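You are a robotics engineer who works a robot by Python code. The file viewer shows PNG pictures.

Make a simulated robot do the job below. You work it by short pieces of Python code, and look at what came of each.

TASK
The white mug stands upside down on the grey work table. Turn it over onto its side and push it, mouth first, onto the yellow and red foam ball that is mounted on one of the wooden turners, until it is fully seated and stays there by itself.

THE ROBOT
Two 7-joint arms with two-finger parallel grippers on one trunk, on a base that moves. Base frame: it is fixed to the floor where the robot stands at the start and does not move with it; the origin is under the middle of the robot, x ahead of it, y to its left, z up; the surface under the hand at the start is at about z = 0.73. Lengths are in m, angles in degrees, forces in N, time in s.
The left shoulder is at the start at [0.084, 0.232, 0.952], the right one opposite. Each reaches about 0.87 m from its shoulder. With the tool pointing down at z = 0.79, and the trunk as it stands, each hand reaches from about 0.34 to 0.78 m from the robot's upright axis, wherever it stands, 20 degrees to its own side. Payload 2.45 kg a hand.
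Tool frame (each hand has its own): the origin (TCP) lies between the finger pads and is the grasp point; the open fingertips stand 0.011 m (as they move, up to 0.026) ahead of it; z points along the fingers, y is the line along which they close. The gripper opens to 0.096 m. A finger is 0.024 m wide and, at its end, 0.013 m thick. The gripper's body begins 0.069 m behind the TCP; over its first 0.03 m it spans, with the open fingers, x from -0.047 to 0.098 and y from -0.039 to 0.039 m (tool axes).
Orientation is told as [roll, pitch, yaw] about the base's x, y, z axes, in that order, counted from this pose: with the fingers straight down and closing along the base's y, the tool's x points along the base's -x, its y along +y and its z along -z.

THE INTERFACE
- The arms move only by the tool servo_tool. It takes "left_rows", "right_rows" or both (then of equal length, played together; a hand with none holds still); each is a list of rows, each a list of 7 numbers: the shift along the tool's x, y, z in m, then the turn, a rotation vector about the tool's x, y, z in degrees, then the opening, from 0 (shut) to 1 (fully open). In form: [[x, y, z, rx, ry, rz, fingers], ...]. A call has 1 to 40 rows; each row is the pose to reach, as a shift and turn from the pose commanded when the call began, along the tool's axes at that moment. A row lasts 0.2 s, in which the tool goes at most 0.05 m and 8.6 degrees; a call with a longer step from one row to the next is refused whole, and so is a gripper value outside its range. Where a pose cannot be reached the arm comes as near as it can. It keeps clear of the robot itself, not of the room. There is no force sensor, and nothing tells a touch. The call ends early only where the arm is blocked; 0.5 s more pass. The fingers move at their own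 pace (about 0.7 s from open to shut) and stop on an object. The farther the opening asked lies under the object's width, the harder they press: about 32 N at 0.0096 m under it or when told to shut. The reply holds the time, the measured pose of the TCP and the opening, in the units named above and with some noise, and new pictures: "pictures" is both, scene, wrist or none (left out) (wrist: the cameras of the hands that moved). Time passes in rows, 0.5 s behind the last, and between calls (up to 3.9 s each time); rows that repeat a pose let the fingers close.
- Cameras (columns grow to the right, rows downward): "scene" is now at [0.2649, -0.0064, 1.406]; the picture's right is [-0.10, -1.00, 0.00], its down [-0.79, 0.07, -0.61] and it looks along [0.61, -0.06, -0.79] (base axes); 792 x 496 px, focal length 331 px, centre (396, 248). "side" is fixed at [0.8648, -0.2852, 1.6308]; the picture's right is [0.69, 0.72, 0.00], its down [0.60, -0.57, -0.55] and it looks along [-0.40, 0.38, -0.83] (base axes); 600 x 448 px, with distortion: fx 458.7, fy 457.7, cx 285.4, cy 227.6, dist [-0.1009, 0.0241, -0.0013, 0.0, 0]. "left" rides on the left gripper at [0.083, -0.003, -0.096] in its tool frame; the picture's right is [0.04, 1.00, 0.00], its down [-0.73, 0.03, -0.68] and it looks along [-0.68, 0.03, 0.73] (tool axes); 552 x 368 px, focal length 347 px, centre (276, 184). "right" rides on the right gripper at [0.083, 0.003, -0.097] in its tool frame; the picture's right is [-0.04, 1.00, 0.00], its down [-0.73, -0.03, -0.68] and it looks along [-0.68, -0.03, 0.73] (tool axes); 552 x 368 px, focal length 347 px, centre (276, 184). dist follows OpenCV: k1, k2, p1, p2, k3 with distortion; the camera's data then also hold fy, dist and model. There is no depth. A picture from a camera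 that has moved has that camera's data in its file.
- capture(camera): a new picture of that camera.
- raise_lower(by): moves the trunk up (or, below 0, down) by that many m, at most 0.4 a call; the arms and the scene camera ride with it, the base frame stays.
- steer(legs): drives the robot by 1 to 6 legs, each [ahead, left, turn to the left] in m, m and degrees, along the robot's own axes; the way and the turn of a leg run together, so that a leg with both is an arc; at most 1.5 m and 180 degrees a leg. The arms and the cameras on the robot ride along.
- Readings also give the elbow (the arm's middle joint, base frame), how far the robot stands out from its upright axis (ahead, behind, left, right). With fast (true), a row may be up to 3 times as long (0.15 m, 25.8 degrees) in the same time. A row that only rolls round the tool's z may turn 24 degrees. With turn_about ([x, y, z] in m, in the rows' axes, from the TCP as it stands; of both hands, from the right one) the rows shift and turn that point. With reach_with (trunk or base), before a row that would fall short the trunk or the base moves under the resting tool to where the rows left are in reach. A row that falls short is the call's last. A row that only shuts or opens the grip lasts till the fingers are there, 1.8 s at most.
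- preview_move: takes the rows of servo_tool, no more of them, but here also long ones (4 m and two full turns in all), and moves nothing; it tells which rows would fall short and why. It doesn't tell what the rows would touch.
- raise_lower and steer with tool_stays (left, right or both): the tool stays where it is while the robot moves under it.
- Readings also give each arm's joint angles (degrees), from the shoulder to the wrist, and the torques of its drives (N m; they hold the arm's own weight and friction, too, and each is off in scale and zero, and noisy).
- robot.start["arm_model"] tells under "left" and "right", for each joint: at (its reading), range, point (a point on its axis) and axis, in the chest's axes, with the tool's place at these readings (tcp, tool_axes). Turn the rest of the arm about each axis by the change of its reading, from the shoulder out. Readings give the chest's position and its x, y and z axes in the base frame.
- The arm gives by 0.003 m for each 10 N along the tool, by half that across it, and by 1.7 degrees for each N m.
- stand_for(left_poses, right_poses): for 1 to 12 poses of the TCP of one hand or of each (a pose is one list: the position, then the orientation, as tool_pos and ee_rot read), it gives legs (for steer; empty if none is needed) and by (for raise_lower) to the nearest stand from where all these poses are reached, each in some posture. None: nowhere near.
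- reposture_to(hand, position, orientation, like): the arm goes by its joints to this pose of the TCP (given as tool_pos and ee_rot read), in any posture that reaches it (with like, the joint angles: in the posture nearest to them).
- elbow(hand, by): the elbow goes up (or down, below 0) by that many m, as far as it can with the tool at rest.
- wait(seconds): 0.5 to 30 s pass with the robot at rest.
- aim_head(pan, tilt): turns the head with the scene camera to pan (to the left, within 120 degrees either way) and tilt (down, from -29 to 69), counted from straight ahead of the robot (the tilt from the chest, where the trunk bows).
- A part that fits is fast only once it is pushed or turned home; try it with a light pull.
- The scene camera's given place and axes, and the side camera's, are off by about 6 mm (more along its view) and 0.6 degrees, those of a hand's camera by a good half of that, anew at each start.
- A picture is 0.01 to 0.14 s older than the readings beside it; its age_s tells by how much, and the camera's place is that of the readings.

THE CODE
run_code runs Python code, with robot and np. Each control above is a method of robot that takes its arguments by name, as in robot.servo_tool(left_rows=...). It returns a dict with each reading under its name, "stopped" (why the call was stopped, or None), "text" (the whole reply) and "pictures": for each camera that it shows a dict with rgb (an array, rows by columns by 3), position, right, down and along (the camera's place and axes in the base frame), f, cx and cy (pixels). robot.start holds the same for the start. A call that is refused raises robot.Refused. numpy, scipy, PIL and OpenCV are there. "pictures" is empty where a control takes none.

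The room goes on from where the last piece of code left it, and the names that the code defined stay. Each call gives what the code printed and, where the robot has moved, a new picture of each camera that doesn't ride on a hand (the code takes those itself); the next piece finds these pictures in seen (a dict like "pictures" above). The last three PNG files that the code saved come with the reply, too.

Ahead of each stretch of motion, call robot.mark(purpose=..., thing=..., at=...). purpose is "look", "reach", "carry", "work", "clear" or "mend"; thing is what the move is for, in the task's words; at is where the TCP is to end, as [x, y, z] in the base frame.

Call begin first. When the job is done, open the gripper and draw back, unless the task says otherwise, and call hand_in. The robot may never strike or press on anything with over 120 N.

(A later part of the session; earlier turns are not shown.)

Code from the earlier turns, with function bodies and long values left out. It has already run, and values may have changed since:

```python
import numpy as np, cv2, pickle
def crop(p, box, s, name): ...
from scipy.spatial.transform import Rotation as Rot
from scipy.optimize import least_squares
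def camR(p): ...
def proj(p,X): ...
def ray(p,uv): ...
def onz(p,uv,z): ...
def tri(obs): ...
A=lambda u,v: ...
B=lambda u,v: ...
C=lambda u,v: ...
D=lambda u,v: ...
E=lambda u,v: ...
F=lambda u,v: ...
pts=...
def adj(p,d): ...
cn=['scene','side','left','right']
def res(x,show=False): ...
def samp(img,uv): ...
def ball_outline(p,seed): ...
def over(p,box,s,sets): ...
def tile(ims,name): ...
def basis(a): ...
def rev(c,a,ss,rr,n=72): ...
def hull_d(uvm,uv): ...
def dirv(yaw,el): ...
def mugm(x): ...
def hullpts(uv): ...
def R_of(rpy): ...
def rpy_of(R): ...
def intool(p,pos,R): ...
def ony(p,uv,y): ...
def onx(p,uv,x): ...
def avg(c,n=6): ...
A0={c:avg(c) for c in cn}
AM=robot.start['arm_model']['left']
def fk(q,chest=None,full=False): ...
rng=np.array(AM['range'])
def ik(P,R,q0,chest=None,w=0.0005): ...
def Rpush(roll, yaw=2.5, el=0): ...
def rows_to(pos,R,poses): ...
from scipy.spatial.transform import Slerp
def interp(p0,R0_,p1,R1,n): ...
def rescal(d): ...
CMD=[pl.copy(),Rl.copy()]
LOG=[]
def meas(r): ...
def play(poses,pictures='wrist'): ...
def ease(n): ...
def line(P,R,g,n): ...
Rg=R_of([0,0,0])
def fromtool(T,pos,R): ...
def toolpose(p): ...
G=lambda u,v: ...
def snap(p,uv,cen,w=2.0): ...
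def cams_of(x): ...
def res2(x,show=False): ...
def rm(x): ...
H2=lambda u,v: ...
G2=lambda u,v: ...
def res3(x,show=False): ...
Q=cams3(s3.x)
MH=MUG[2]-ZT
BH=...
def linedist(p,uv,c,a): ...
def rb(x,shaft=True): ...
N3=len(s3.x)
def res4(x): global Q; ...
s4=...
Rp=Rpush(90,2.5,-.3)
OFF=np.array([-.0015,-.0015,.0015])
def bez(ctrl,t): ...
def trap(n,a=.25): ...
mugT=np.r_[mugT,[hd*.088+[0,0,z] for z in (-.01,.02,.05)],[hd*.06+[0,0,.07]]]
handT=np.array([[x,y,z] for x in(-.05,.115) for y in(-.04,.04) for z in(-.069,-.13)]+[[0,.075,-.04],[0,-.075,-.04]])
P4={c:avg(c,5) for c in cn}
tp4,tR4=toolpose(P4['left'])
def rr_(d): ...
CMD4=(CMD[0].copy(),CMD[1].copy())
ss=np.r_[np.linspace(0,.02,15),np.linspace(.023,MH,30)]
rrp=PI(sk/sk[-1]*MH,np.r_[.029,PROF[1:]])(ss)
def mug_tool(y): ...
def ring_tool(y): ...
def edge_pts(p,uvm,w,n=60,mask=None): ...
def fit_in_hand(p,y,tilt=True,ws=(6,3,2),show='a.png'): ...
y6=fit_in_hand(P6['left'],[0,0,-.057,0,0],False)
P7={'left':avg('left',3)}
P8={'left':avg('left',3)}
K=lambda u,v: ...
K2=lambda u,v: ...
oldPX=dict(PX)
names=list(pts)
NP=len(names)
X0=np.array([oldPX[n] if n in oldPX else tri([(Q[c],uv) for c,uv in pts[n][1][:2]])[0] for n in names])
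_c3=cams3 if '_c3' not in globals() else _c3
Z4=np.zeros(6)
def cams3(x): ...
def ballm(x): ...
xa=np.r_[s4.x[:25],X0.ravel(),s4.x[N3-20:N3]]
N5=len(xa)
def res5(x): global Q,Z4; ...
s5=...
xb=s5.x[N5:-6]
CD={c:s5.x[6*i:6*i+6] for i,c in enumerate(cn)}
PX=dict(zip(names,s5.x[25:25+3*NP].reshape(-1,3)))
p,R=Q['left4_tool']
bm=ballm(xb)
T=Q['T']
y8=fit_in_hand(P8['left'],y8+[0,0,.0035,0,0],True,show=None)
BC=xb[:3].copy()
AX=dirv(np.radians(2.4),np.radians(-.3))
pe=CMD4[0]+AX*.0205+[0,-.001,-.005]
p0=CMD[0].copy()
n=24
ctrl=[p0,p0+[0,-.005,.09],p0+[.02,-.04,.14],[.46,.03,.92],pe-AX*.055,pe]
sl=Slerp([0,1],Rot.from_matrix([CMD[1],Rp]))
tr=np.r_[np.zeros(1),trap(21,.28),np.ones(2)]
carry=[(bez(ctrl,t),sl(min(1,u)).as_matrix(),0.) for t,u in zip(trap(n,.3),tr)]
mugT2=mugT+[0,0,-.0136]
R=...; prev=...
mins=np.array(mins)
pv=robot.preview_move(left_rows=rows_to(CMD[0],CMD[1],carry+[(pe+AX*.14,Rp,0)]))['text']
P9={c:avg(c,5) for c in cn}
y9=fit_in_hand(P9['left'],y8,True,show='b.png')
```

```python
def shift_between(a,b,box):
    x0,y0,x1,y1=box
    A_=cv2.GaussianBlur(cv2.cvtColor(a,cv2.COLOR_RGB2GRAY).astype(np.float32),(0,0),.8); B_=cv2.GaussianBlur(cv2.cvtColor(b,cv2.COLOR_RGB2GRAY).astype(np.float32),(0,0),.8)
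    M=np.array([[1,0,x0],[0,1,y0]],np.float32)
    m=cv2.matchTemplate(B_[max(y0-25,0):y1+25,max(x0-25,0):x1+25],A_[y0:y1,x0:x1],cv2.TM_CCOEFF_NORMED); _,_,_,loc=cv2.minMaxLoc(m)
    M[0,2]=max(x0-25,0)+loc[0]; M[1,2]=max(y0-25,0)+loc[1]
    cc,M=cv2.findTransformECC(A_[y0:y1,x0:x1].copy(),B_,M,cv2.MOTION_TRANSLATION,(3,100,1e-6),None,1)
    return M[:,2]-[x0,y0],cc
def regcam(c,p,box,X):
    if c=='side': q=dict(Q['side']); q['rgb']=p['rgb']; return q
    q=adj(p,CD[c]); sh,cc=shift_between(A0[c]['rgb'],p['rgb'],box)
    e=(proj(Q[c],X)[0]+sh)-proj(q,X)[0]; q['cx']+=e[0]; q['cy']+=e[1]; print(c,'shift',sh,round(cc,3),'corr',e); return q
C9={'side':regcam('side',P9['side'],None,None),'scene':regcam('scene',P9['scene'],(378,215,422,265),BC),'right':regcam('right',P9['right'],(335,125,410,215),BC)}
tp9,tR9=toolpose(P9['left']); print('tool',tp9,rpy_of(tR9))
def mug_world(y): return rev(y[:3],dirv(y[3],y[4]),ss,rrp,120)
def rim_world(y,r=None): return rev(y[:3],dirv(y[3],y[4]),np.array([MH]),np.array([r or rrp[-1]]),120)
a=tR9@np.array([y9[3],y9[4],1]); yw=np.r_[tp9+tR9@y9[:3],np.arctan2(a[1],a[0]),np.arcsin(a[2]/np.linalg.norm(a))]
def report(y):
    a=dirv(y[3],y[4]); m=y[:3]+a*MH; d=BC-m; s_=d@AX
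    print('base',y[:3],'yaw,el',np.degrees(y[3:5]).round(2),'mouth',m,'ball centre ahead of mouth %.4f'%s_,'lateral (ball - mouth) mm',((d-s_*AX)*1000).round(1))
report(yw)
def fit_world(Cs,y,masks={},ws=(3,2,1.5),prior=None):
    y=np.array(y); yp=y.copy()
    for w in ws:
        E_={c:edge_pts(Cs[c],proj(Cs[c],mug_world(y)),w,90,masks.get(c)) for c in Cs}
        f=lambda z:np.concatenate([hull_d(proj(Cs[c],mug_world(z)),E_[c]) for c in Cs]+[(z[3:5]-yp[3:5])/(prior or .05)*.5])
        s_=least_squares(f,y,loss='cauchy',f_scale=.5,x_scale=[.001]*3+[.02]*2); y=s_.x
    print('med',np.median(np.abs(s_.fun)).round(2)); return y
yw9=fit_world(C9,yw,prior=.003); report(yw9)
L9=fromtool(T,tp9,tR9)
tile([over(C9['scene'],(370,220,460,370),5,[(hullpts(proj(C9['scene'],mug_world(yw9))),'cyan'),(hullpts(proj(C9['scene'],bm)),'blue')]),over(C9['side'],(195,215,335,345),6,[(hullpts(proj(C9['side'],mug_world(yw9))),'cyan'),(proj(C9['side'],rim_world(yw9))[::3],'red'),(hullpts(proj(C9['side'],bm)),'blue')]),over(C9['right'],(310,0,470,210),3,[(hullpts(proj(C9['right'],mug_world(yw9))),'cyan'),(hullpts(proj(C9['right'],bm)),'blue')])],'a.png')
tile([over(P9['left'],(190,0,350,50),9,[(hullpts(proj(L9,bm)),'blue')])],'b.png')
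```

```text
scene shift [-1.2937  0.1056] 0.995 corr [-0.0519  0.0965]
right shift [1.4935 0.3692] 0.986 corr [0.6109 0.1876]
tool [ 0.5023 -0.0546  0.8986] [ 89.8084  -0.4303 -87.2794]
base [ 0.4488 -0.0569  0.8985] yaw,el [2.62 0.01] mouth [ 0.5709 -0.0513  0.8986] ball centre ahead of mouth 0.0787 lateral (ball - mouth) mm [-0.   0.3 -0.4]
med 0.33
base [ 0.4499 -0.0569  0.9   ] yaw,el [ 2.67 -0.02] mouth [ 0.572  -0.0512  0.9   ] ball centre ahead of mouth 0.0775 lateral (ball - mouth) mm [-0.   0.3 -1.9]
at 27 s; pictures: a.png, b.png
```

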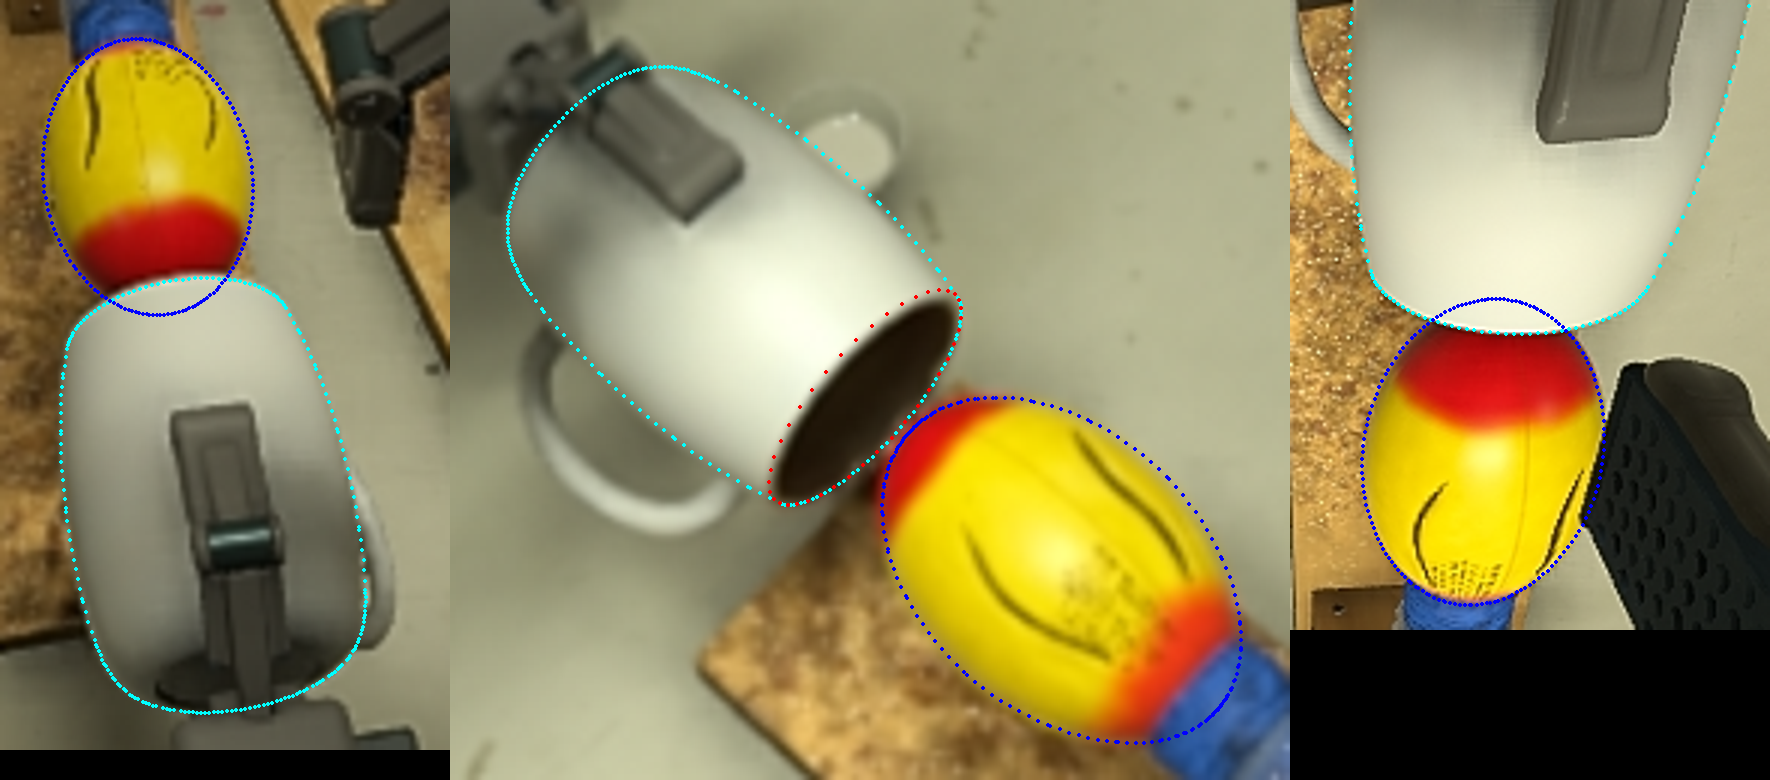

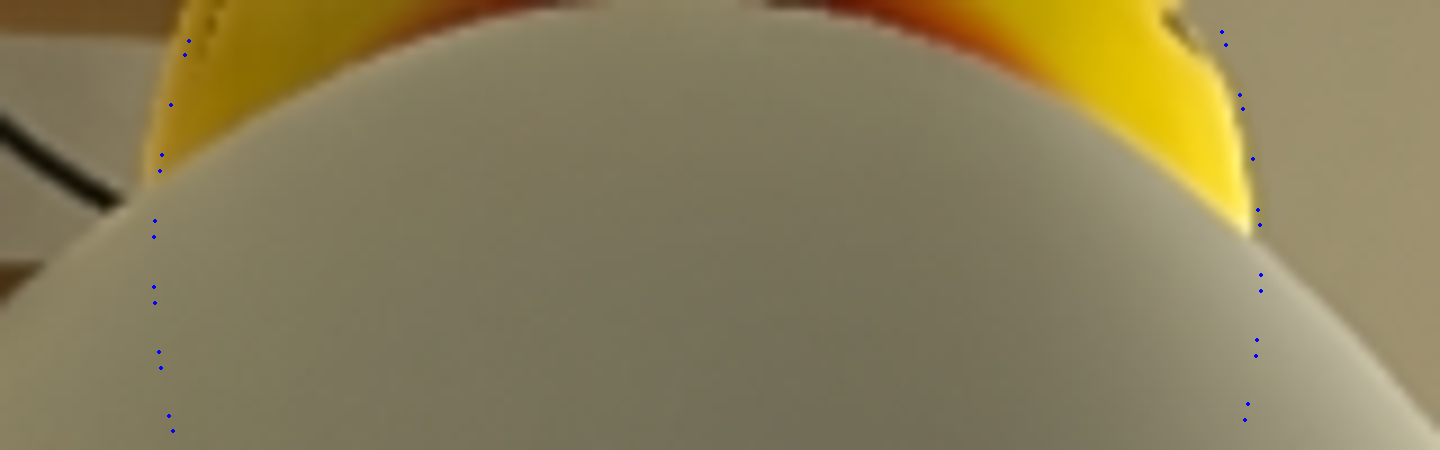

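```python
PUSH0=CMD[0]+[0,.0003,-.0012]
def chest_of(r): return (np.array(r['chest position']),np.array(r['chest axes']).T)
def regress(r):
    P,R,J,Ax=fk(np.array(r['left_joint angles']),chest_of(r),True); g=np.array([0,0,9.81])
    cols=[]
    for pt,upto in [(J[3],3),(J[5],5),(P,7),(P+R[:,0]*.1,7)]:
        cols.append([Ax[i]@np.cross(pt-J[i],g) if i<upto else 0 for i in range(7)])
    Jv=np.array([np.cross(Ax[i],P-J[i]) for i in range(7)])
    return np.array(cols).T,Jv,Ax
LOGFREE=list(LOG); held=[0]*(len(LOG)-2)+[1,1]
rows_=[];b_=[]
for r_,h in zip(LOGFREE,held):
    Cm,Jv,_=regress(r_); rows_.append(np.c_[Cm,h*Jv@[0,0,9.81]]); b_.append(r_['left_joint torques'])
Wt=np.array([1,1,1,1.5,5,5,5]); mm=np.linalg.lstsq(np.vstack([x*Wt[:,None] for x in rows_]),np.concatenate([np.array(x)*Wt for x in b_]),rcond=None)[0]; print('masses',mm)
BASE=np.array(b_[-1])-rows_[-1]@mm; print(np.round([np.array(b)-x@mm for x,b in zip(rows_,b_)],2))
def force(r,held=1):
    Cm,Jv,_=regress(r); e=np.array(r['left_joint torques'])-np.c_[Cm,held*Jv@[0,0,9.81]]@mm-BASE
    return np.linalg.lstsq(Jv*Wt[:,None],e*Wt,rcond=None)[0]
YH=y9.copy(); YW=yw9.copy()
def check(n=3):
    global YH,PC
    PC={c:avg(c,n) for c in cn}
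    sh,cc=shift_between(A0['side']['rgb'],PC['side']['rgb'],(370,365,440,435)); print('turner shift px (side)',sh.round(2),round(cc,3))
    YH=fit_in_hand(PC['left'],YH,True,ws=(8,5,3,2),show=None)
    tp,tR=toolpose(PC['left']); print('tool by cam',tp,'travel %.4f'%((tp-tp9)@AX),'cmd travel %.4f'%((CMD[0]-PUSH0)@AX),'force by hand',force(LOG[-1]).round(1))
    tile([over(PC['scene'],(350,150,460,350),4,[]),over(PC['side'],(210,230,450,448),4,[])],'a.png')
    tile([over(PC['left'],(0,0,552,368),2,[(hullpts(proj(T,mug_tool(YH))),'cyan')]),over(PC['right'],(280,0,500,330),2,[])],'b.png')
robot.mark(purpose='work',thing='white mug onto the foam ball',at=[float(v) for v in tp9+AX*.135])
r=play(line(PUSH0+AX*.075,Rp,0.,9)); check()
```

```text
masses [ 2.4777  1.9064  0.6827 -0.1503  0.4427]
[[ 0.    0.52 -0.14  0.03  0.08 -0.2   0.01]
 [-0.71  0.03 -0.13 -0.29  0.03 -0.28  0.01]
 [-0.2   0.12 -0.31 -0.43  0.13 -0.01 -0.08]
 [ 1.24  0.74  0.3  -0.12 -0.23 -0.18 -0.15]
 [ 0.41 -0.23  0.32  0.    0.1  -0.25  0.07]
 [-0.84  0.79 -0.37 -0.02  0.17 -0.39 -0.01]
 [ 0.1   0.15  0.07  0.04  0.07 -0.17  0.09]
 [-0.3  -0.16 -0.27 -0.39  0.03 -0.25  0.03]
 [ 0.31  0.22 -0.16 -0.14 -0.23 -0.16 -0.11]]
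stopped None pos [ 0.5776 -0.0518  0.8954] rpy [89.5, -0.2, -87.4] err mm [-2.2 -2.5  1.3] deg [-0.21  0.19  0.1 ] grip 0.0952
 q [145.9, -10.1, -130.1, 114.6, -143.8, 95.1, -127.2] tau [17.73, 6.46, 5.16, -4.84, -1.33, 1.31, 0.02] elbow [0.3575, 0.1488, 1.1391] chest [0.0719, -0.0007, 0.9574]
turner shift px (side) [-0.    0.01] 1.0
mug in tool: base mm [  0.3  -0.3 -53.6] tilt deg [-0.1  0.2] med res 0.22
tool by cam [ 0.5785 -0.0511  0.8968] travel 0.0762 cmd travel 0.0750 force by hand [ 0.1  0.  -0.3]
at 30 s; pictures: scene, side, a.png, b.png
```

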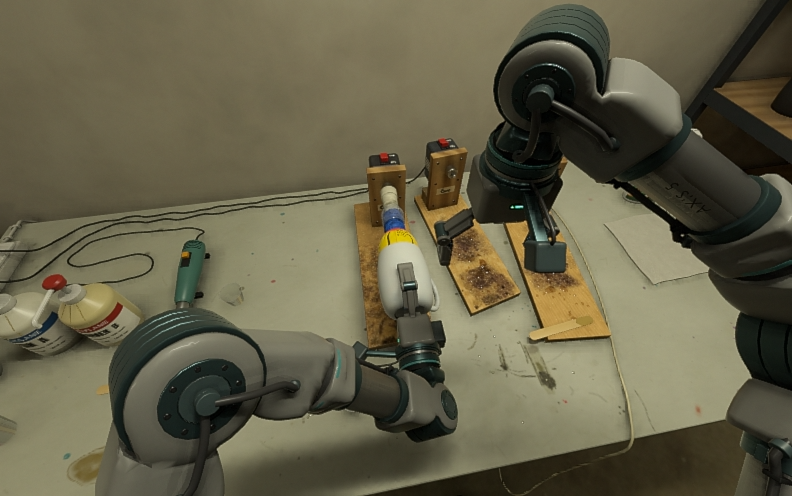

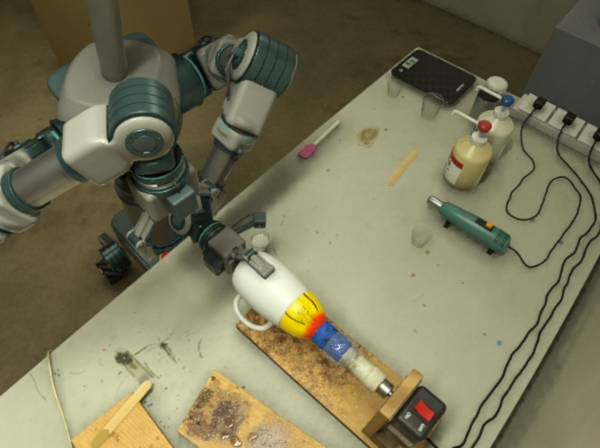

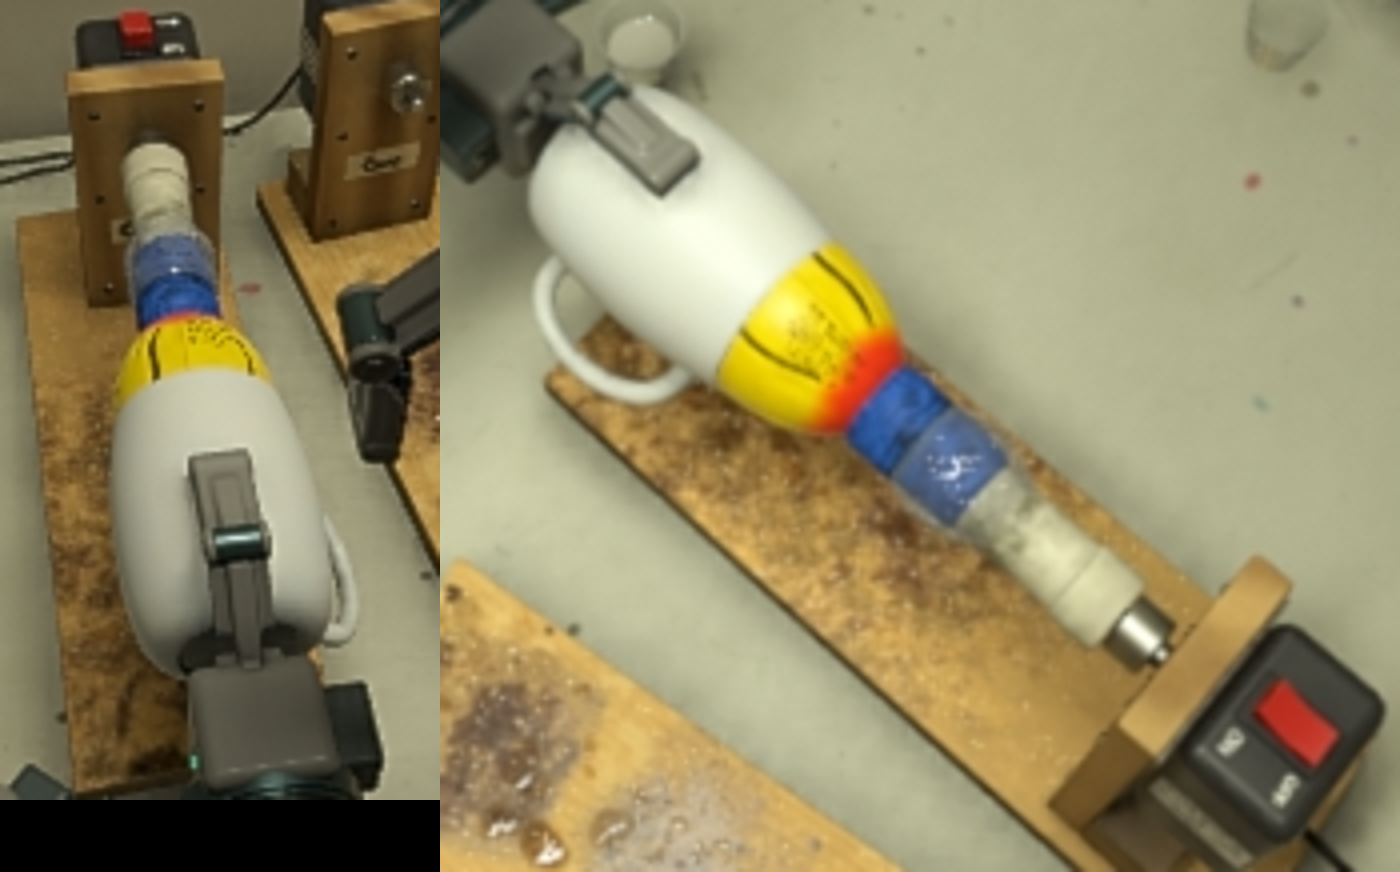

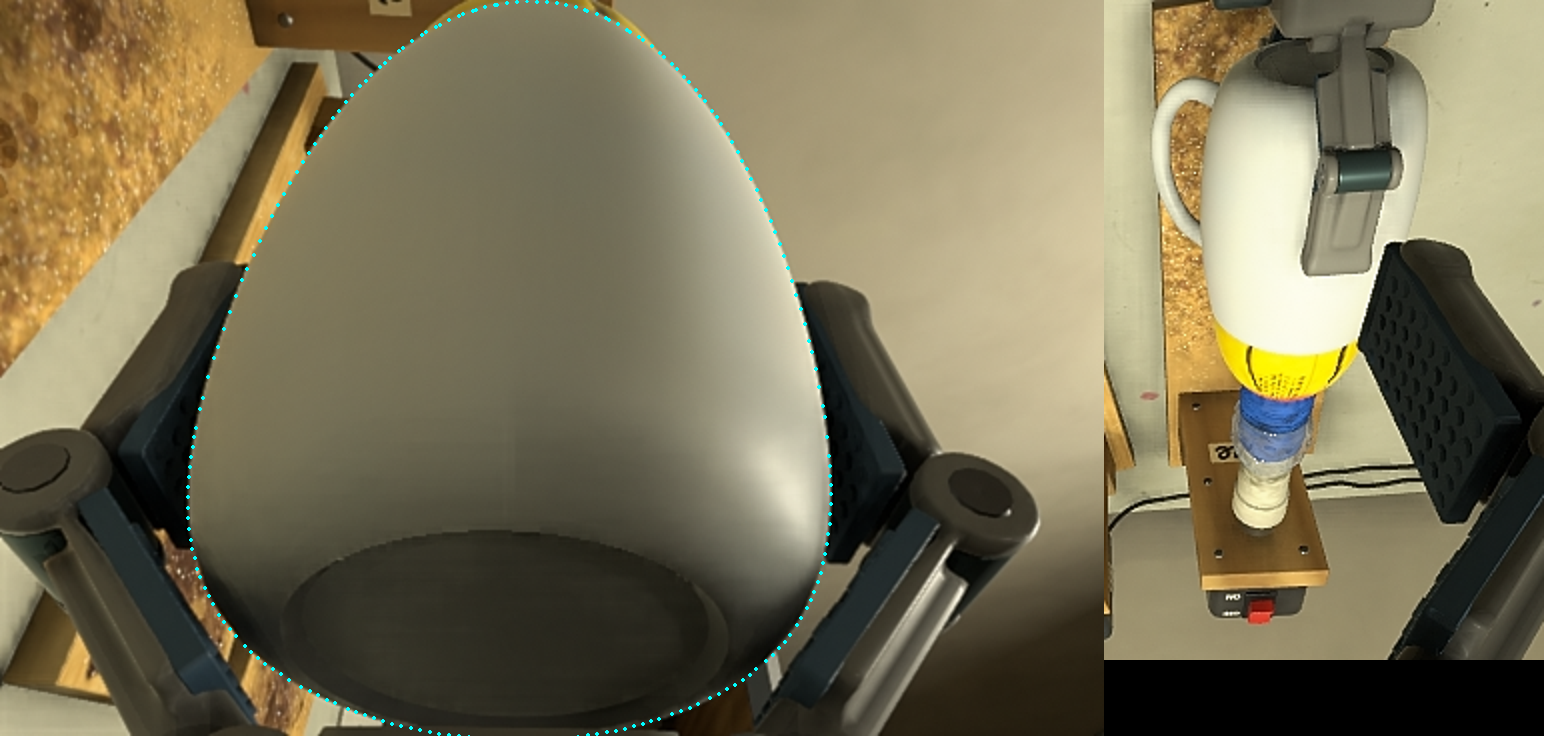

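```python
r=play(line(PUSH0+AX*.120,Rp,0.,7)); check()
```

```text
stopped None pos [ 0.6201 -0.0484  0.8965] rpy [89.0, -0.4, -87.7] err mm [-4.7 -1.   2.6] deg [-0.43  0.68 -0.2 ] grip 0.0952
 q [144.7, -8.8, -133.0, 108.1, -146.1, 87.7, -129.6] tau [19.62, 8.17, 3.87, -6.65, -1.6, 1.67, 0.01] elbow [0.3668, 0.1584, 1.1363] chest [0.0709, -0.0009, 0.957]
turner shift px (side) [9.16 7.81] 0.989
mug in tool: base mm [  0.2  -0.3 -53.8] tilt deg [0.  0.3] med res 0.22
tool by cam [ 0.6204 -0.0482  0.8974] travel 0.1182 cmd travel 0.1200 force by hand [4.  1.  1.4]
at 31 s; pictures: scene, side, a.png, b.png
```

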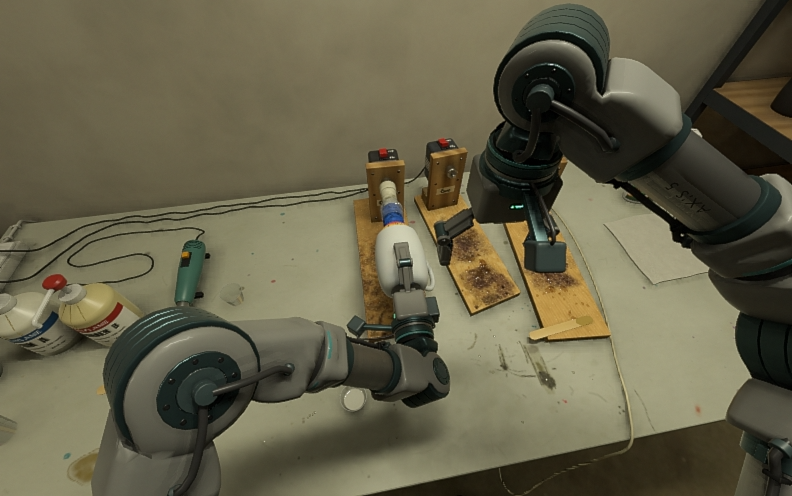

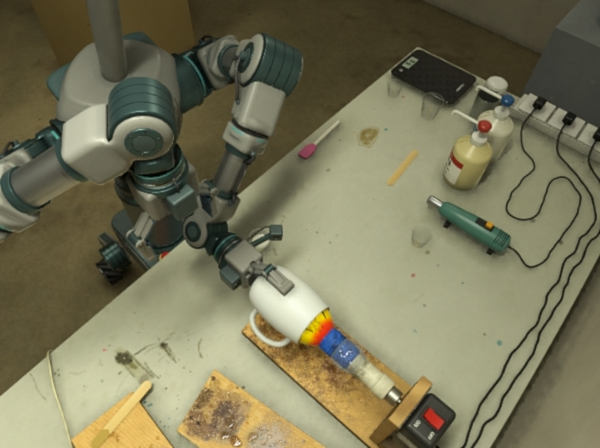

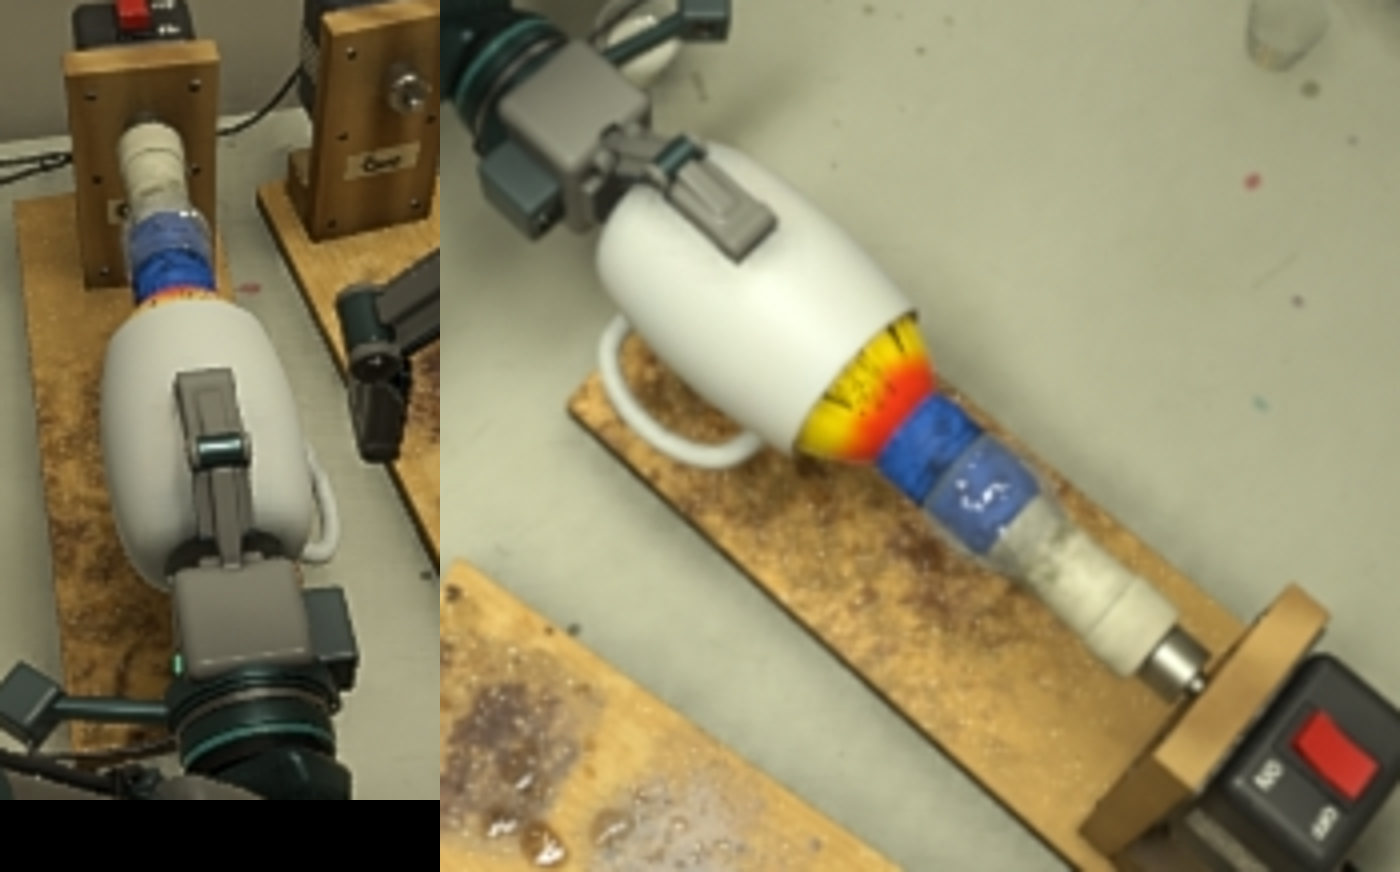

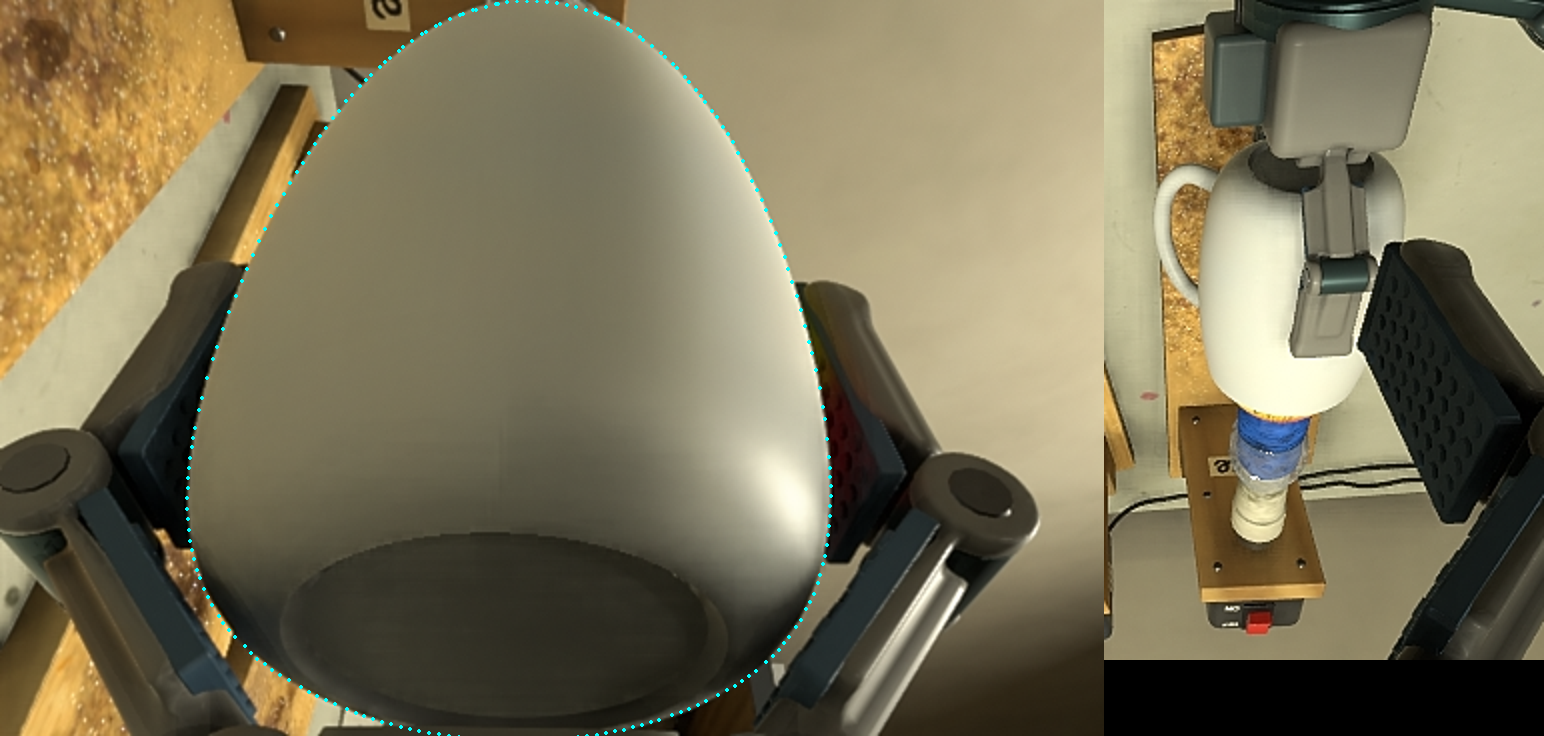

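```python
P10=PC
C10={'side':regcam('side',P10['side'],None,None),'scene':regcam('scene',P10['scene'],(425,138,468,205),PX['scr2a']),'right':regcam('right',P10['right'],(222,215,285,320),PX['scr2a'])}
def turner_shift(Cs,show=True):
    obs=[('side',(370,365,440,435),(PX['scrTL']+PX['scrTR'])/2+[.02,0,.02]),('side',(318,322,352,360),BC+AX*.09+[0,0,.015]),('right',(325,265,385,300),(PX['scrTL']+PX['scrTR'])/2+[0,0,.01]),('scene',(367,160,407,186),(PX['scrTL']+PX['scrTR'])/2+[0,0,.01])]
    out=[]
    for c,box,X in obs:
        if c not in Cs: continue
        sh,cc=shift_between(A0[c]['rgb'],Cs[c]['rgb'],box); d=onz(Cs[c],proj(Q[c],X)[0]+sh,X[2])[0]-X; out.append(d)
        if show: print(c,box,round(cc,3),d)
    return np.array(out)
ts=turner_shift(C10); DT=np.median(ts,0); print(DT)
tp10,tR10=toolpose(P10['left']); a=tR10@np.array([YH[3],YH[4],1]); yw=np.r_[tp10+tR10@YH[:3],np.arctan2(a[1],a[0]),np.arcsin(a[2]/np.linalg.norm(a))]
yw10=fit_world(C10,yw,prior=.003); BC0=BC.copy(); m=yw10[:3]+dirv(*yw10[3:5])*MH; print(yw10,'mouth',m,'ball tip depth in mug',(m-(BC0+DT))@AX+xb[5])
# stations along the shaft
axp=np.array([BC0+DT+dirv(xb[3],xb[4])*s_ for s_ in np.arange(.04,.23,.02)])
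tile([over(C10['side'],(280,290,440,448),7,[(proj(C10['side'],axp),'red')])],'a.png'); print(axp)
AR=robot.start['arm_model']['right']; AL=AM
def use(m):
    global AM,rng; AM=m; rng=np.array(m['range'])
rl=LOG[-1]; pr=np.array(rl['right_tool_pos']); Rr=R_of(rl['right_ee_rot']); qr=np.array(rl['right_joint angles']); ch=chest_of(rl)
def Rhold(a,b):
    a,b=np.radians([a,b]); ax=AX; lf=np.cross([0,0,1],ax); lf/=np.linalg.norm(lf); up=np.cross(ax,lf)
    inw=lf*np.cos(b)-up*np.sin(b); z=ax*np.cos(a)+inw*np.sin(a); x=ax*np.sin(a)-inw*np.cos(a)
    return np.c_[x,np.cross(z,x),z]
use(AR)
for a_ in (60,65,70,75):
    for b_ in (20,45,70):
        R=Rhold(a_,b_); P=BC0+DT+AX*.135-R[:,2]*.008; best=[]
        for q7 in (-100,0,100):
            q,e=ik(P,R,np.r_[qr[:6],q7],ch); best.append((round(e,2),q.round().tolist(),fk(q,ch,True)[2][3].round(2).tolist()))
        print(a_,b_,min(best))
use(AL)
```

```text
scene shift [-0.9254 -0.0298] 0.997 corr [0.0648 0.0255]
right shift [1.0624 0.4303] 0.995 corr [0.0867 0.0557]
side (370, 365, 440, 435) 0.989 [0.0169 0.0007 0.    ]
side (318, 322, 352, 360) 0.981 [0.0168 0.0004 0.    ]
right (325, 265, 385, 300) 0.989 [0.017  0.0013 0.    ]
scene (367, 160, 407, 186) 0.984 [0.017  0.0009 0.    ]
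[0.0169 0.0008 0.    ]
med 0.36
[ 0.5679 -0.0512  0.8989  0.044  -0.0141] mouth [ 0.69   -0.0458  0.8972] ball tip depth in mug 0.08346764987174642
[[ 0.7064 -0.0456  0.8973]
 [ 0.7264 -0.045   0.8971]
 [ 0.7463 -0.0444  0.8969]
 [ 0.7663 -0.0438  0.8967]
 [ 0.7863 -0.0431  0.8965]
 [ 0.8063 -0.0425  0.8963]
 [ 0.8263 -0.0419  0.8961]
 [ 0.8463 -0.0413  0.8959]
 [ 0.8663 -0.0407  0.8957]
 [ 0.8863 -0.04    0.8955]]
60 20 (np.float64(0.0), [98.0, 22.0, -63.0, 53.0, -62.0, 45.0, 29.0], [0.41, -0.34, 0.91])
60 45 (np.float64(0.0), [111.0, 19.0, -81.0, 50.0, -73.0, 52.0, 36.0], [0.42, -0.32, 0.98])
60 70 (np.float64(0.0), [120.0, 9.0, -94.0, 43.0, -81.0, 63.0, 37.0], [0.42, -0.26, 1.02])
65 20 (np.float64(0.0), [100.0, 18.0, -63.0, 44.0, -57.0, 53.0, 22.0], [0.42, -0.32, 0.92])
65 45 (np.float64(0.0), [112.0, 15.0, -79.0, 41.0, -67.0, 59.0, 28.0], [0.42, -0.29, 0.98])
65 70 (np.float64(0.0), [120.0, 3.0, -93.0, 29.0, -75.0, 69.0, 28.0], [0.42, -0.22, 1.02])
70 20 (np.float64(0.0), [103.0, 14.0, -64.0, 32.0, -51.0, 62.0, 14.0], [0.42, -0.29, 0.93])
70 45 (np.float64(0.0), [114.0, 8.0, -79.0, 25.0, -61.0, 68.0, 19.0], [0.43, -0.25, 0.99])
70 70 (np.float64(0.65), [121.0, -6.0, -106.0, 11.0, -57.0, 74.0, 17.0], [0.42, -0.17, 1.02])
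75 20 (np.float64(0.5), [108.0, 5.0, -75.0, 11.0, -36.0, 73.0, 4.0], [0.43, -0.24, 0.96])
75 45 (np.float64(0.91), [116.0, 1.0, -96.0, 11.0, -41.0, 74.0, 10.0], [0.43, -0.21, 1.0])
75 70 (np.float64(1.92), [121.0, -5.0, -107.0, 11.0, -55.0, 77.0, 16.0], [0.42, -0.17, 1.02])
at 31 s; pictures: a.png
```

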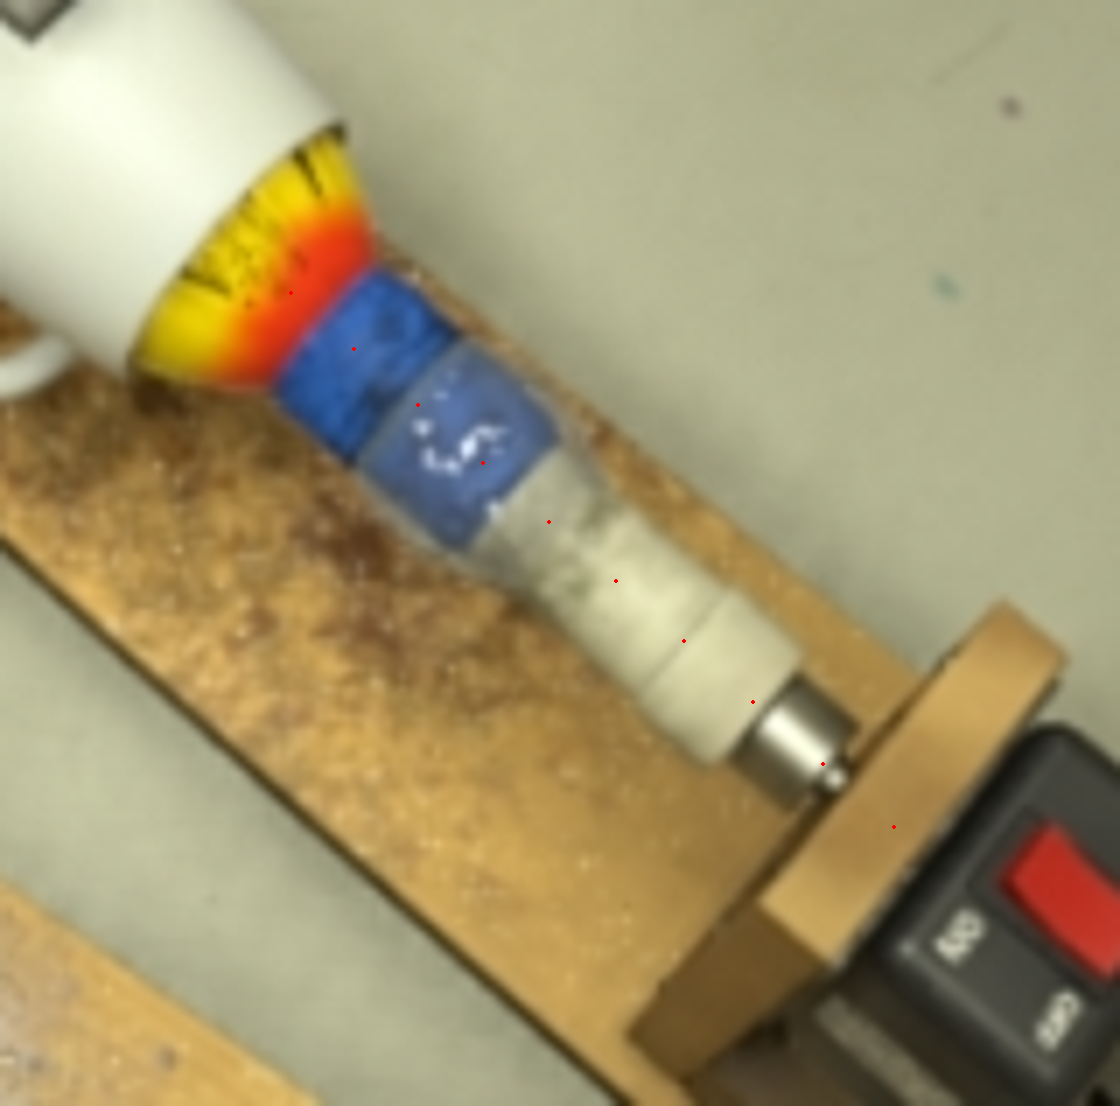

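```python
RH=Rhold(65,45); SAX=dirv(xb[3],xb[4]); PIPE=BC0+DT+SAX*.140; PH=PIPE-RH[:,2]*.008; print(PH,rpy_of(RH))
CR=[np.array([.5028,-.139,1.090]),R_of([-.05,.05,0])]
print('right readings',[ (r['right_tool_pos'],r['right_ee_rot']) for r in LOG[-4:]])
CR[0]=np.mean([r['right_tool_pos'] for r in LOG[-3:]],0)
z0=CR[1][:,2]; z1=RH[:,2]; tv=np.cross(z0,z1); tv=tv/np.linalg.norm(tv)*np.arccos(z0@z1)
roll=Rot.from_matrix((Rot.from_rotvec(tv).as_matrix()@CR[1]).T@RH).as_rotvec(); print('tilt',np.degrees(np.linalg.norm(tv)),'roll',np.degrees(roll))
PRE=PH-RH[:,2]*.045
def rpath(rollz,n=27):
    ctrl=[CR[0],CR[0]+[.08,-.04,.0],PRE-RH[:,2]*.11+[0,0,.02],PRE-RH[:,2]*.06,PRE]
    tr=np.r_[trap(n-2,.16),1,1]
    return [(bez(ctrl,t),Rot.from_rotvec(tv*u).as_matrix()@CR[1]@Rot.from_rotvec([0,0,rollz*u]).as_matrix(),1.) for t,u in zip(trap(n,.25),tr)]
def box(x0,x1,y0,y1,z0,z1,k=4): return np.array([[x,y,z] for x in np.linspace(x0,x1,k) for y in np.linspace(y0,y1,k) for z in np.linspace(z0,z1,k)])
gripT=np.r_[box(-.047,.047,-.039,.039,-.069,-.2,5),box(.06,.11,-.025,.025,-.075,-.125),box(-.015,.015,.048,.075,.011,-.05),box(-.015,.015,-.075,-.048,.011,-.05)]
obst={'mug':mug_world(yw10)[::11],'lefthand':tp10+gripT@tR10.T,'post':np.r_[box(.872,.97,-.085,.005,.75,.945,8),box(.87,.99,-.25,-.15,.75,.945,8)],'shaft':rev(BC0+DT,SAX,np.arange(.05,.21,.01),np.where(np.arange(.05,.21,.01)<.12,.025,.018),16)}
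use(AR)
for rz in (roll[2],roll[2]-np.sign(roll[2])*2*np.pi):
    path=rpath(rz); q=qr.copy(); print('roll',np.degrees(rz)); prev=CR; ok=True
    print(robot.preview_move(right_rows=rows_to(CR[0],CR[1],path+[(PH,RH,1),(PH-AX*.017,RH,1)]))['text'][:300])
    for i,(P,R,g) in enumerate(path+[(PH,RH,1)]):
        q,e=ik(P,R,q,ch); W=P+gripT@R.T
        if i%2==1: print(P.round(3),'%.3f %.1f'%(np.linalg.norm(P-prev[0]),np.degrees(Rot.from_matrix(R@prev[1].T).magnitude())),q.round(),round(e,1),{k:round(float(np.linalg.norm(W[:,None]-o[None],axis=2).min()),3) for k,o in obst.items()})
        prev=(P,R)
use(AL)
```

```text
[ 0.8032 -0.0478  0.9014] [-47.7154  17.1028 164.1802]
right readings [([0.504, -0.1374, 1.0908], [-0.1, 0.1, 0.0]), ([0.5025, -0.1403, 1.0893], [0.0, 0.1, 0.0]), ([0.5029, -0.1404, 1.089], [0.0, 0.1, 0.0]), ([0.5023, -0.1404, 1.0894], [0.0, 0.1, 0.0])]
tilt 50.04814323655586 roll [  -0.        0.     -171.7976]
roll -171.79758741065473
right hand would fall short: row 8, 9, 10, 11, 12, 13, 14, 15, 16, 17, 18, 19, 20, 21, 22, 23, 24, 25, 26, 27, 28, 29 (row 8: joint 6, 7 at its end (1 is at the shoulder); short by 0.019 m and 8.0 degrees; another posture of the arm reaches the last pose; with reach_with the robot looks for a place 
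[ 0.509 -0.144  1.089] 0.006 4.5 [ 146.   28.  -88.   78.  -59.  114. -128.] 0.0 {'mug': 0.154, 'lefthand': 0.12, 'post': 0.363, 'shaft': 0.256}
[ 0.53  -0.15   1.087] 0.013 7.9 [ 143.   30.  -86.   76.  -62.  112. -145.] 0.0 {'mug': 0.155, 'lefthand': 0.12, 'post': 0.326, 'shaft': 0.251}
[ 0.563 -0.156  1.08 ] 0.018 8.1 [ 140.   30.  -84.   72.  -66.  109. -165.] 0.0 {'mug': 0.147, 'lefthand': 0.112, 'post': 0.278, 'shaft': 0.226}
[ 0.601 -0.158  1.068] 0.020 8.1 [ 124.   28.  -58.   75.  -85.  114. -171.] 2.9 {'mug': 0.133, 'lefthand': 0.098, 'post': 0.23, 'shaft': 0.195}
[ 0.638 -0.155  1.054] 0.020 8.1 [ 119.   30.  -57.   83.  -90.  106. -171.] 8.4 {'mug': 0.115, 'lefthand': 0.084, 'post': 0.189, 'shaft': 0.168}
[ 0.672 -0.15   1.037] 0.019 8.1 [ 135.   37.  -88.   95.  -90.   76. -171.] 13.1 {'mug': 0.095, 'lefthand': 0.074, 'post': 0.152, 'shaft': 0.147}
[ 0.702 -0.142  1.019] 0.018 8.1 [ 165.   27. -146.  104. -102.   15. -171.] 14.1 {'mug': 0.078, 'lefthand': 0.07, 'post': 0.122, 'shaft': 0.123}
[ 0.727 -0.132  1.001] 0.016 8.1 [ 157.   28. -146.   97. -125.    1. -171.] 13.4 {'mug': 0.064, 'lefthand': 0.078, 'post': 0.106, 'shaft': 0.096}
[ 0.747 -0.121  0.983] 0.014 8.1 [ 141.   17. -146.   49. -163.  -59. -139.] 7.1 {'mug': 0.057, 'lefthand': 0.096, 'post': 0.091, 'shaft': 0.072}
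[ 0.763 -0.108  0.966] 0.013 8.1 [ 140.   17. -146.   51. -163.  -53. -156.] 5.3 {'mug': 0.058, 'lefthand': 0.098, 'post': 0.076, 'shaft': 0.058}
[ 0.774 -0.095  0.95 ] 0.011 7.9 [ 138.   15. -146.   50. -163.  -50. -171.] 3.6 {'mug': 0.07, 'lefthand': 0.094, 'post': 0.06, 'shaft': 0.047}
[ 0.781 -0.084  0.938] 0.008 4.5 [ 132.    9. -146.   35. -163.  -59. -171.] 4.3 {'mug': 0.064, 'lefthand': 0.086, 'post': 0.056, 'shaft': 0.039}
[ 0.785 -0.078  0.931] 0.004 0.0 [ 118.    1. -146.    3. -163.  -76. -171.] 4.1 {'mug': 0.057, 'lefthand': 0.085, 'post': 0.051, 'shaft': 0.033}
[ 0.803 -0.048  0.901] 0.045 0.0 [ 115.   -2. -146.    3. -163.  -70. -171.] 3.7 {'mug': 0.042, 'lefthand': 0.086, 'post': 0.021, 'shaft': 0.025}
roll 188.20241258934527
right hand would fall short: row 23 (row 23: the arm is stretched; short by 0.009 m and 327.0 degrees; another posture of the arm reaches the last pose; with reach_with the robot looks for a place from which the rows are in reach)
[ 0.509 -0.144  1.089] 0.006 4.9 [ 147.   28.  -89.   78.  -58.  113. -117.] 0.0 {'mug': 0.149, 'lefthand': 0.114, 'post': 0.365, 'shaft': 0.244}
[ 0.53  -0.15   1.087] 0.013 8.6 [ 147.   30.  -91.   76.  -59.  109. -105.] 0.0 {'mug': 0.146, 'lefthand': 0.112, 'post': 0.33, 'shaft': 0.22}
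[ 0.563 -0.156  1.08 ] 0.018 8.8 [146.  30. -94.  72. -60. 104. -93.] 0.0 {'mug': 0.142, 'lefthand': 0.112, 'post': 0.286, 'shaft': 0.194}
[ 0.601 -0.158  1.068] 0.020 8.8 [144.  29. -96.  67. -60.  99. -81.] 0.0 {'mug': 0.138, 'lefthand': 0.112, 'post': 0.237, 'shaft': 0.175}
[ 0.638 -0.155  1.054] 0.020 8.8 [142.  27. -97.  62. -60.  93. -69.] 0.0 {'mug': 0.125, 'lefthand': 0.107, 'post': 0.193, 'shaft': 0.159}
[ 0.672 -0.15   1.037] 0.019 8.8 [139.  26. -99.  57. -59.  88. -56.] 0.0 {'mug': 0.097, 'lefthand': 0.079, 'post': 0.153, 'shaft': 0.145}
[ 0.702 -0.142  1.019] 0.018 8.8 [136.  24. -99.  52. -57.  82. -43.] 0.0 {'mug': 0.074, 'lefthand': 0.053, 'post': 0.118, 'shaft': 0.119}
[ 0.727 -0.132  1.001] 0.016 8.8 [ 133.   22. -100.   49.  -55.   77.  -29.] 0.0 {'mug': 0.056, 'lefthand': 0.045, 'post': 0.088, 'shaft': 0.09}
[ 0.747 -0.121  0.983] 0.014 8.8 [ 130.   22. -100.   47.  -53.   71.  -15.] 0.0 {'mug': 0.046, 'lefthand': 0.058, 'post': 0.063, 'shaft': 0.065}
[ 0.763 -0.108  0.966] 0.013 8.8 [ 128.   21. -101.   47.  -50.   65.   -0.] 0.0 {'mug': 0.052, 'lefthand': 0.082, 'post': 0.058, 'shaft': 0.05}
[ 0.774 -0.095  0.95 ] 0.011 8.6 [ 125.   21. -101.   48.  -47.   59.   14.] 0.0 {'mug': 0.069, 'lefthand': 0.082, 'post': 0.063, 'shaft': 0.043}
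[ 0.781 -0.084  0.938] 0.008 4.9 [ 124.   21. -102.   48.  -45.   55.   24.] 0.0 {'mug': 0.064, 'lefthand': 0.084, 'post': 0.06, 'shaft': 0.038}
[ 0.785 -0.078  0.931] 0.004 0.0 [ 123.   20. -102.   47.  -44.   54.   25.] 0.0 {'mug': 0.057, 'lefthand': 0.085, 'post': 0.051, 'shaft': 0.033}
[ 0.803 -0.048  0.901] 0.045 0.0 [ 119.   13. -101.   37.  -44.   54.   22.] 0.0 {'mug': 0.042, 'lefthand': 0.086, 'post': 0.021, 'shaft': 0.025}
at 31 s; pictures: scene, side
```

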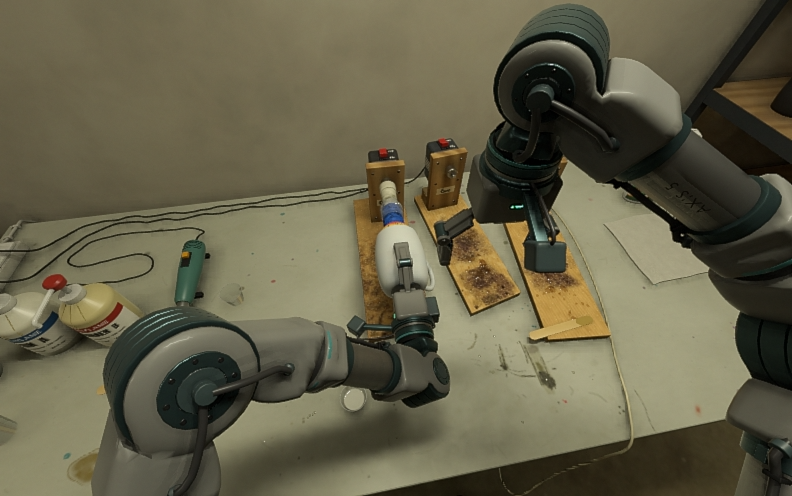

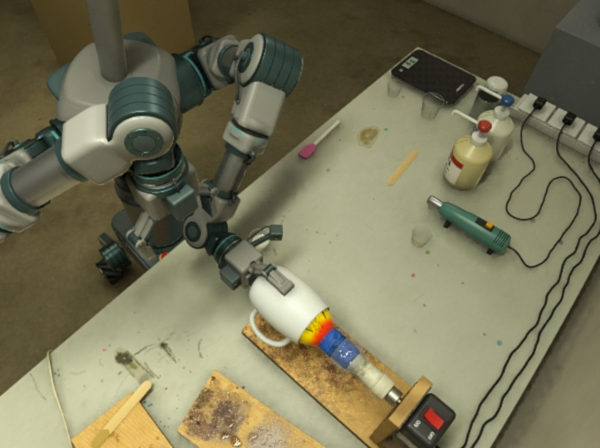

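```python
def rows_un(pos,R,poses):
    rows=rows_to(pos,R,poses); prev=np.zeros(3)
    for row in rows:
        v=np.array(row[3:6]); n_=np.linalg.norm(v)
        if n_>1e-6:
            alt=v*(1-360/n_)
            if np.linalg.norm(alt-prev)<np.linalg.norm(v-prev): v=alt
        row[3:6]=list(v); prev=v
    return [[float(x) for x in row] for row in rows]
rz=roll[2]+2*np.pi; n=30
ctrl=[CR[0],CR[0]+[.07,-.05,.0],PRE-RH[:,2]*.13+[-.02,-.01,.03],PRE-RH[:,2]*.09,PRE]
tr=np.r_[trap(n-3,.14),1,1,1]; tt=trap(n,.2)**1.25
path=[(bez(ctrl,t),Rot.from_rotvec(tv*u).as_matrix()@CR[1]@Rot.from_rotvec([0,0,rz*u]).as_matrix(),1.) for t,u in zip(tt,tr)]
prev=CR; M=[]
for P,R,g in path:
    W=P+gripT@R.T; M.append([np.linalg.norm(P-prev[0]),np.degrees(Rot.from_matrix(R@prev[1].T).magnitude())]+[np.linalg.norm(W[:,None]-o[None],axis=2).min() for o in obst.values()]); prev=(P,R)
M=np.array(M); print(M.max(0)[:2],dict(zip(obst,M.min(0)[2:].round(3))))
pv=robot.preview_move(right_rows=rows_un(CR[0],CR[1],path+[(PH,RH,1),(PH-AX*.017,RH,1)]))['text']; print(pv)
def measr(r): return np.array(r['right_tool_pos']),R_of(r['right_ee_rot'])
def play2(lp=None,rp=None):
    kw={}
    if lp: kw['left_rows']=rows_un(CMD[0],CMD[1],lp)
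    if rp: kw['right_rows']=rows_un(CR[0],CR[1],rp)
    r=robot.servo_tool(pictures='none',**kw); LOG.append(r)
    if lp: CMD[0]=np.array(lp[-1][0],float); CMD[1]=lp[-1][1].copy()
    if rp: CR[0]=np.array(rp[-1][0],float); CR[1]=rp[-1][1].copy()
    print('stopped',r['stopped'],'clock',r['clock'])
    for nm,(p,R),C_ in (('left',meas(r),CMD),('right',measr(r),CR)):
        print(nm,p,'err mm',np.round((p-C_[0])*1000,1),'deg',np.round(np.degrees(Rot.from_matrix(R@C_[1].T).as_rotvec()),2),'grip',r[nm+'_grip_width'],'q',r[nm+'_joint angles'],'tau',r[nm+'_joint torques'])
    return r
if pv.startswith('every row') and M[:,1].max()<8.6 and M[:,3].min()>.055:
    robot.mark(purpose='reach',thing="the turner's shaft, to steady it",at=[float(v) for v in PH])
    r=play2(rp=path)
    P11={c:avg(c,4) for c in cn}
    QR=adj(P11['right'],np.zeros(6))
    axp=np.array([BC0+DT+SAX*s_ for s_ in np.arange(.04,.21,.02)])
    tile([over(P11['right'],(0,0,552,368),2,[(proj(QR,axp),'red')])],'a.png')
    tile([over(P11['side'],(210,230,450,448),4,[])],'b.png')
```

```text
[0.016 8.017] {'mug': np.float64(0.056), 'lefthand': np.float64(0.058), 'post': np.float64(0.05), 'shaft': np.float64(0.032)}
every row is in reach
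stopped None clock 38.3
left [ 0.6203 -0.0484  0.8965] err mm [-4.5 -1.   2.6] deg [-0.43  0.68 -0.1 ] grip 0.0952 q [144.7, -8.8, -132.9, 108.1, -146.1, 87.8, -129.6] tau [18.24, 7.34, 4.06, -6.42, -1.54, 1.43, 0.0]
right [ 0.7845 -0.0777  0.9331] err mm [-1.  -0.3  2.7] deg [-0.11  0.03  0.19] grip 0.0962 q [124.7, 21.2, -104.1, 49.6, -42.7, 53.0, 25.8] tau [21.9, 0.11, 9.64, -2.77, 0.62, -0.92, 0.01]
at 38 s; pictures: scene, side, a.png, b.png
```

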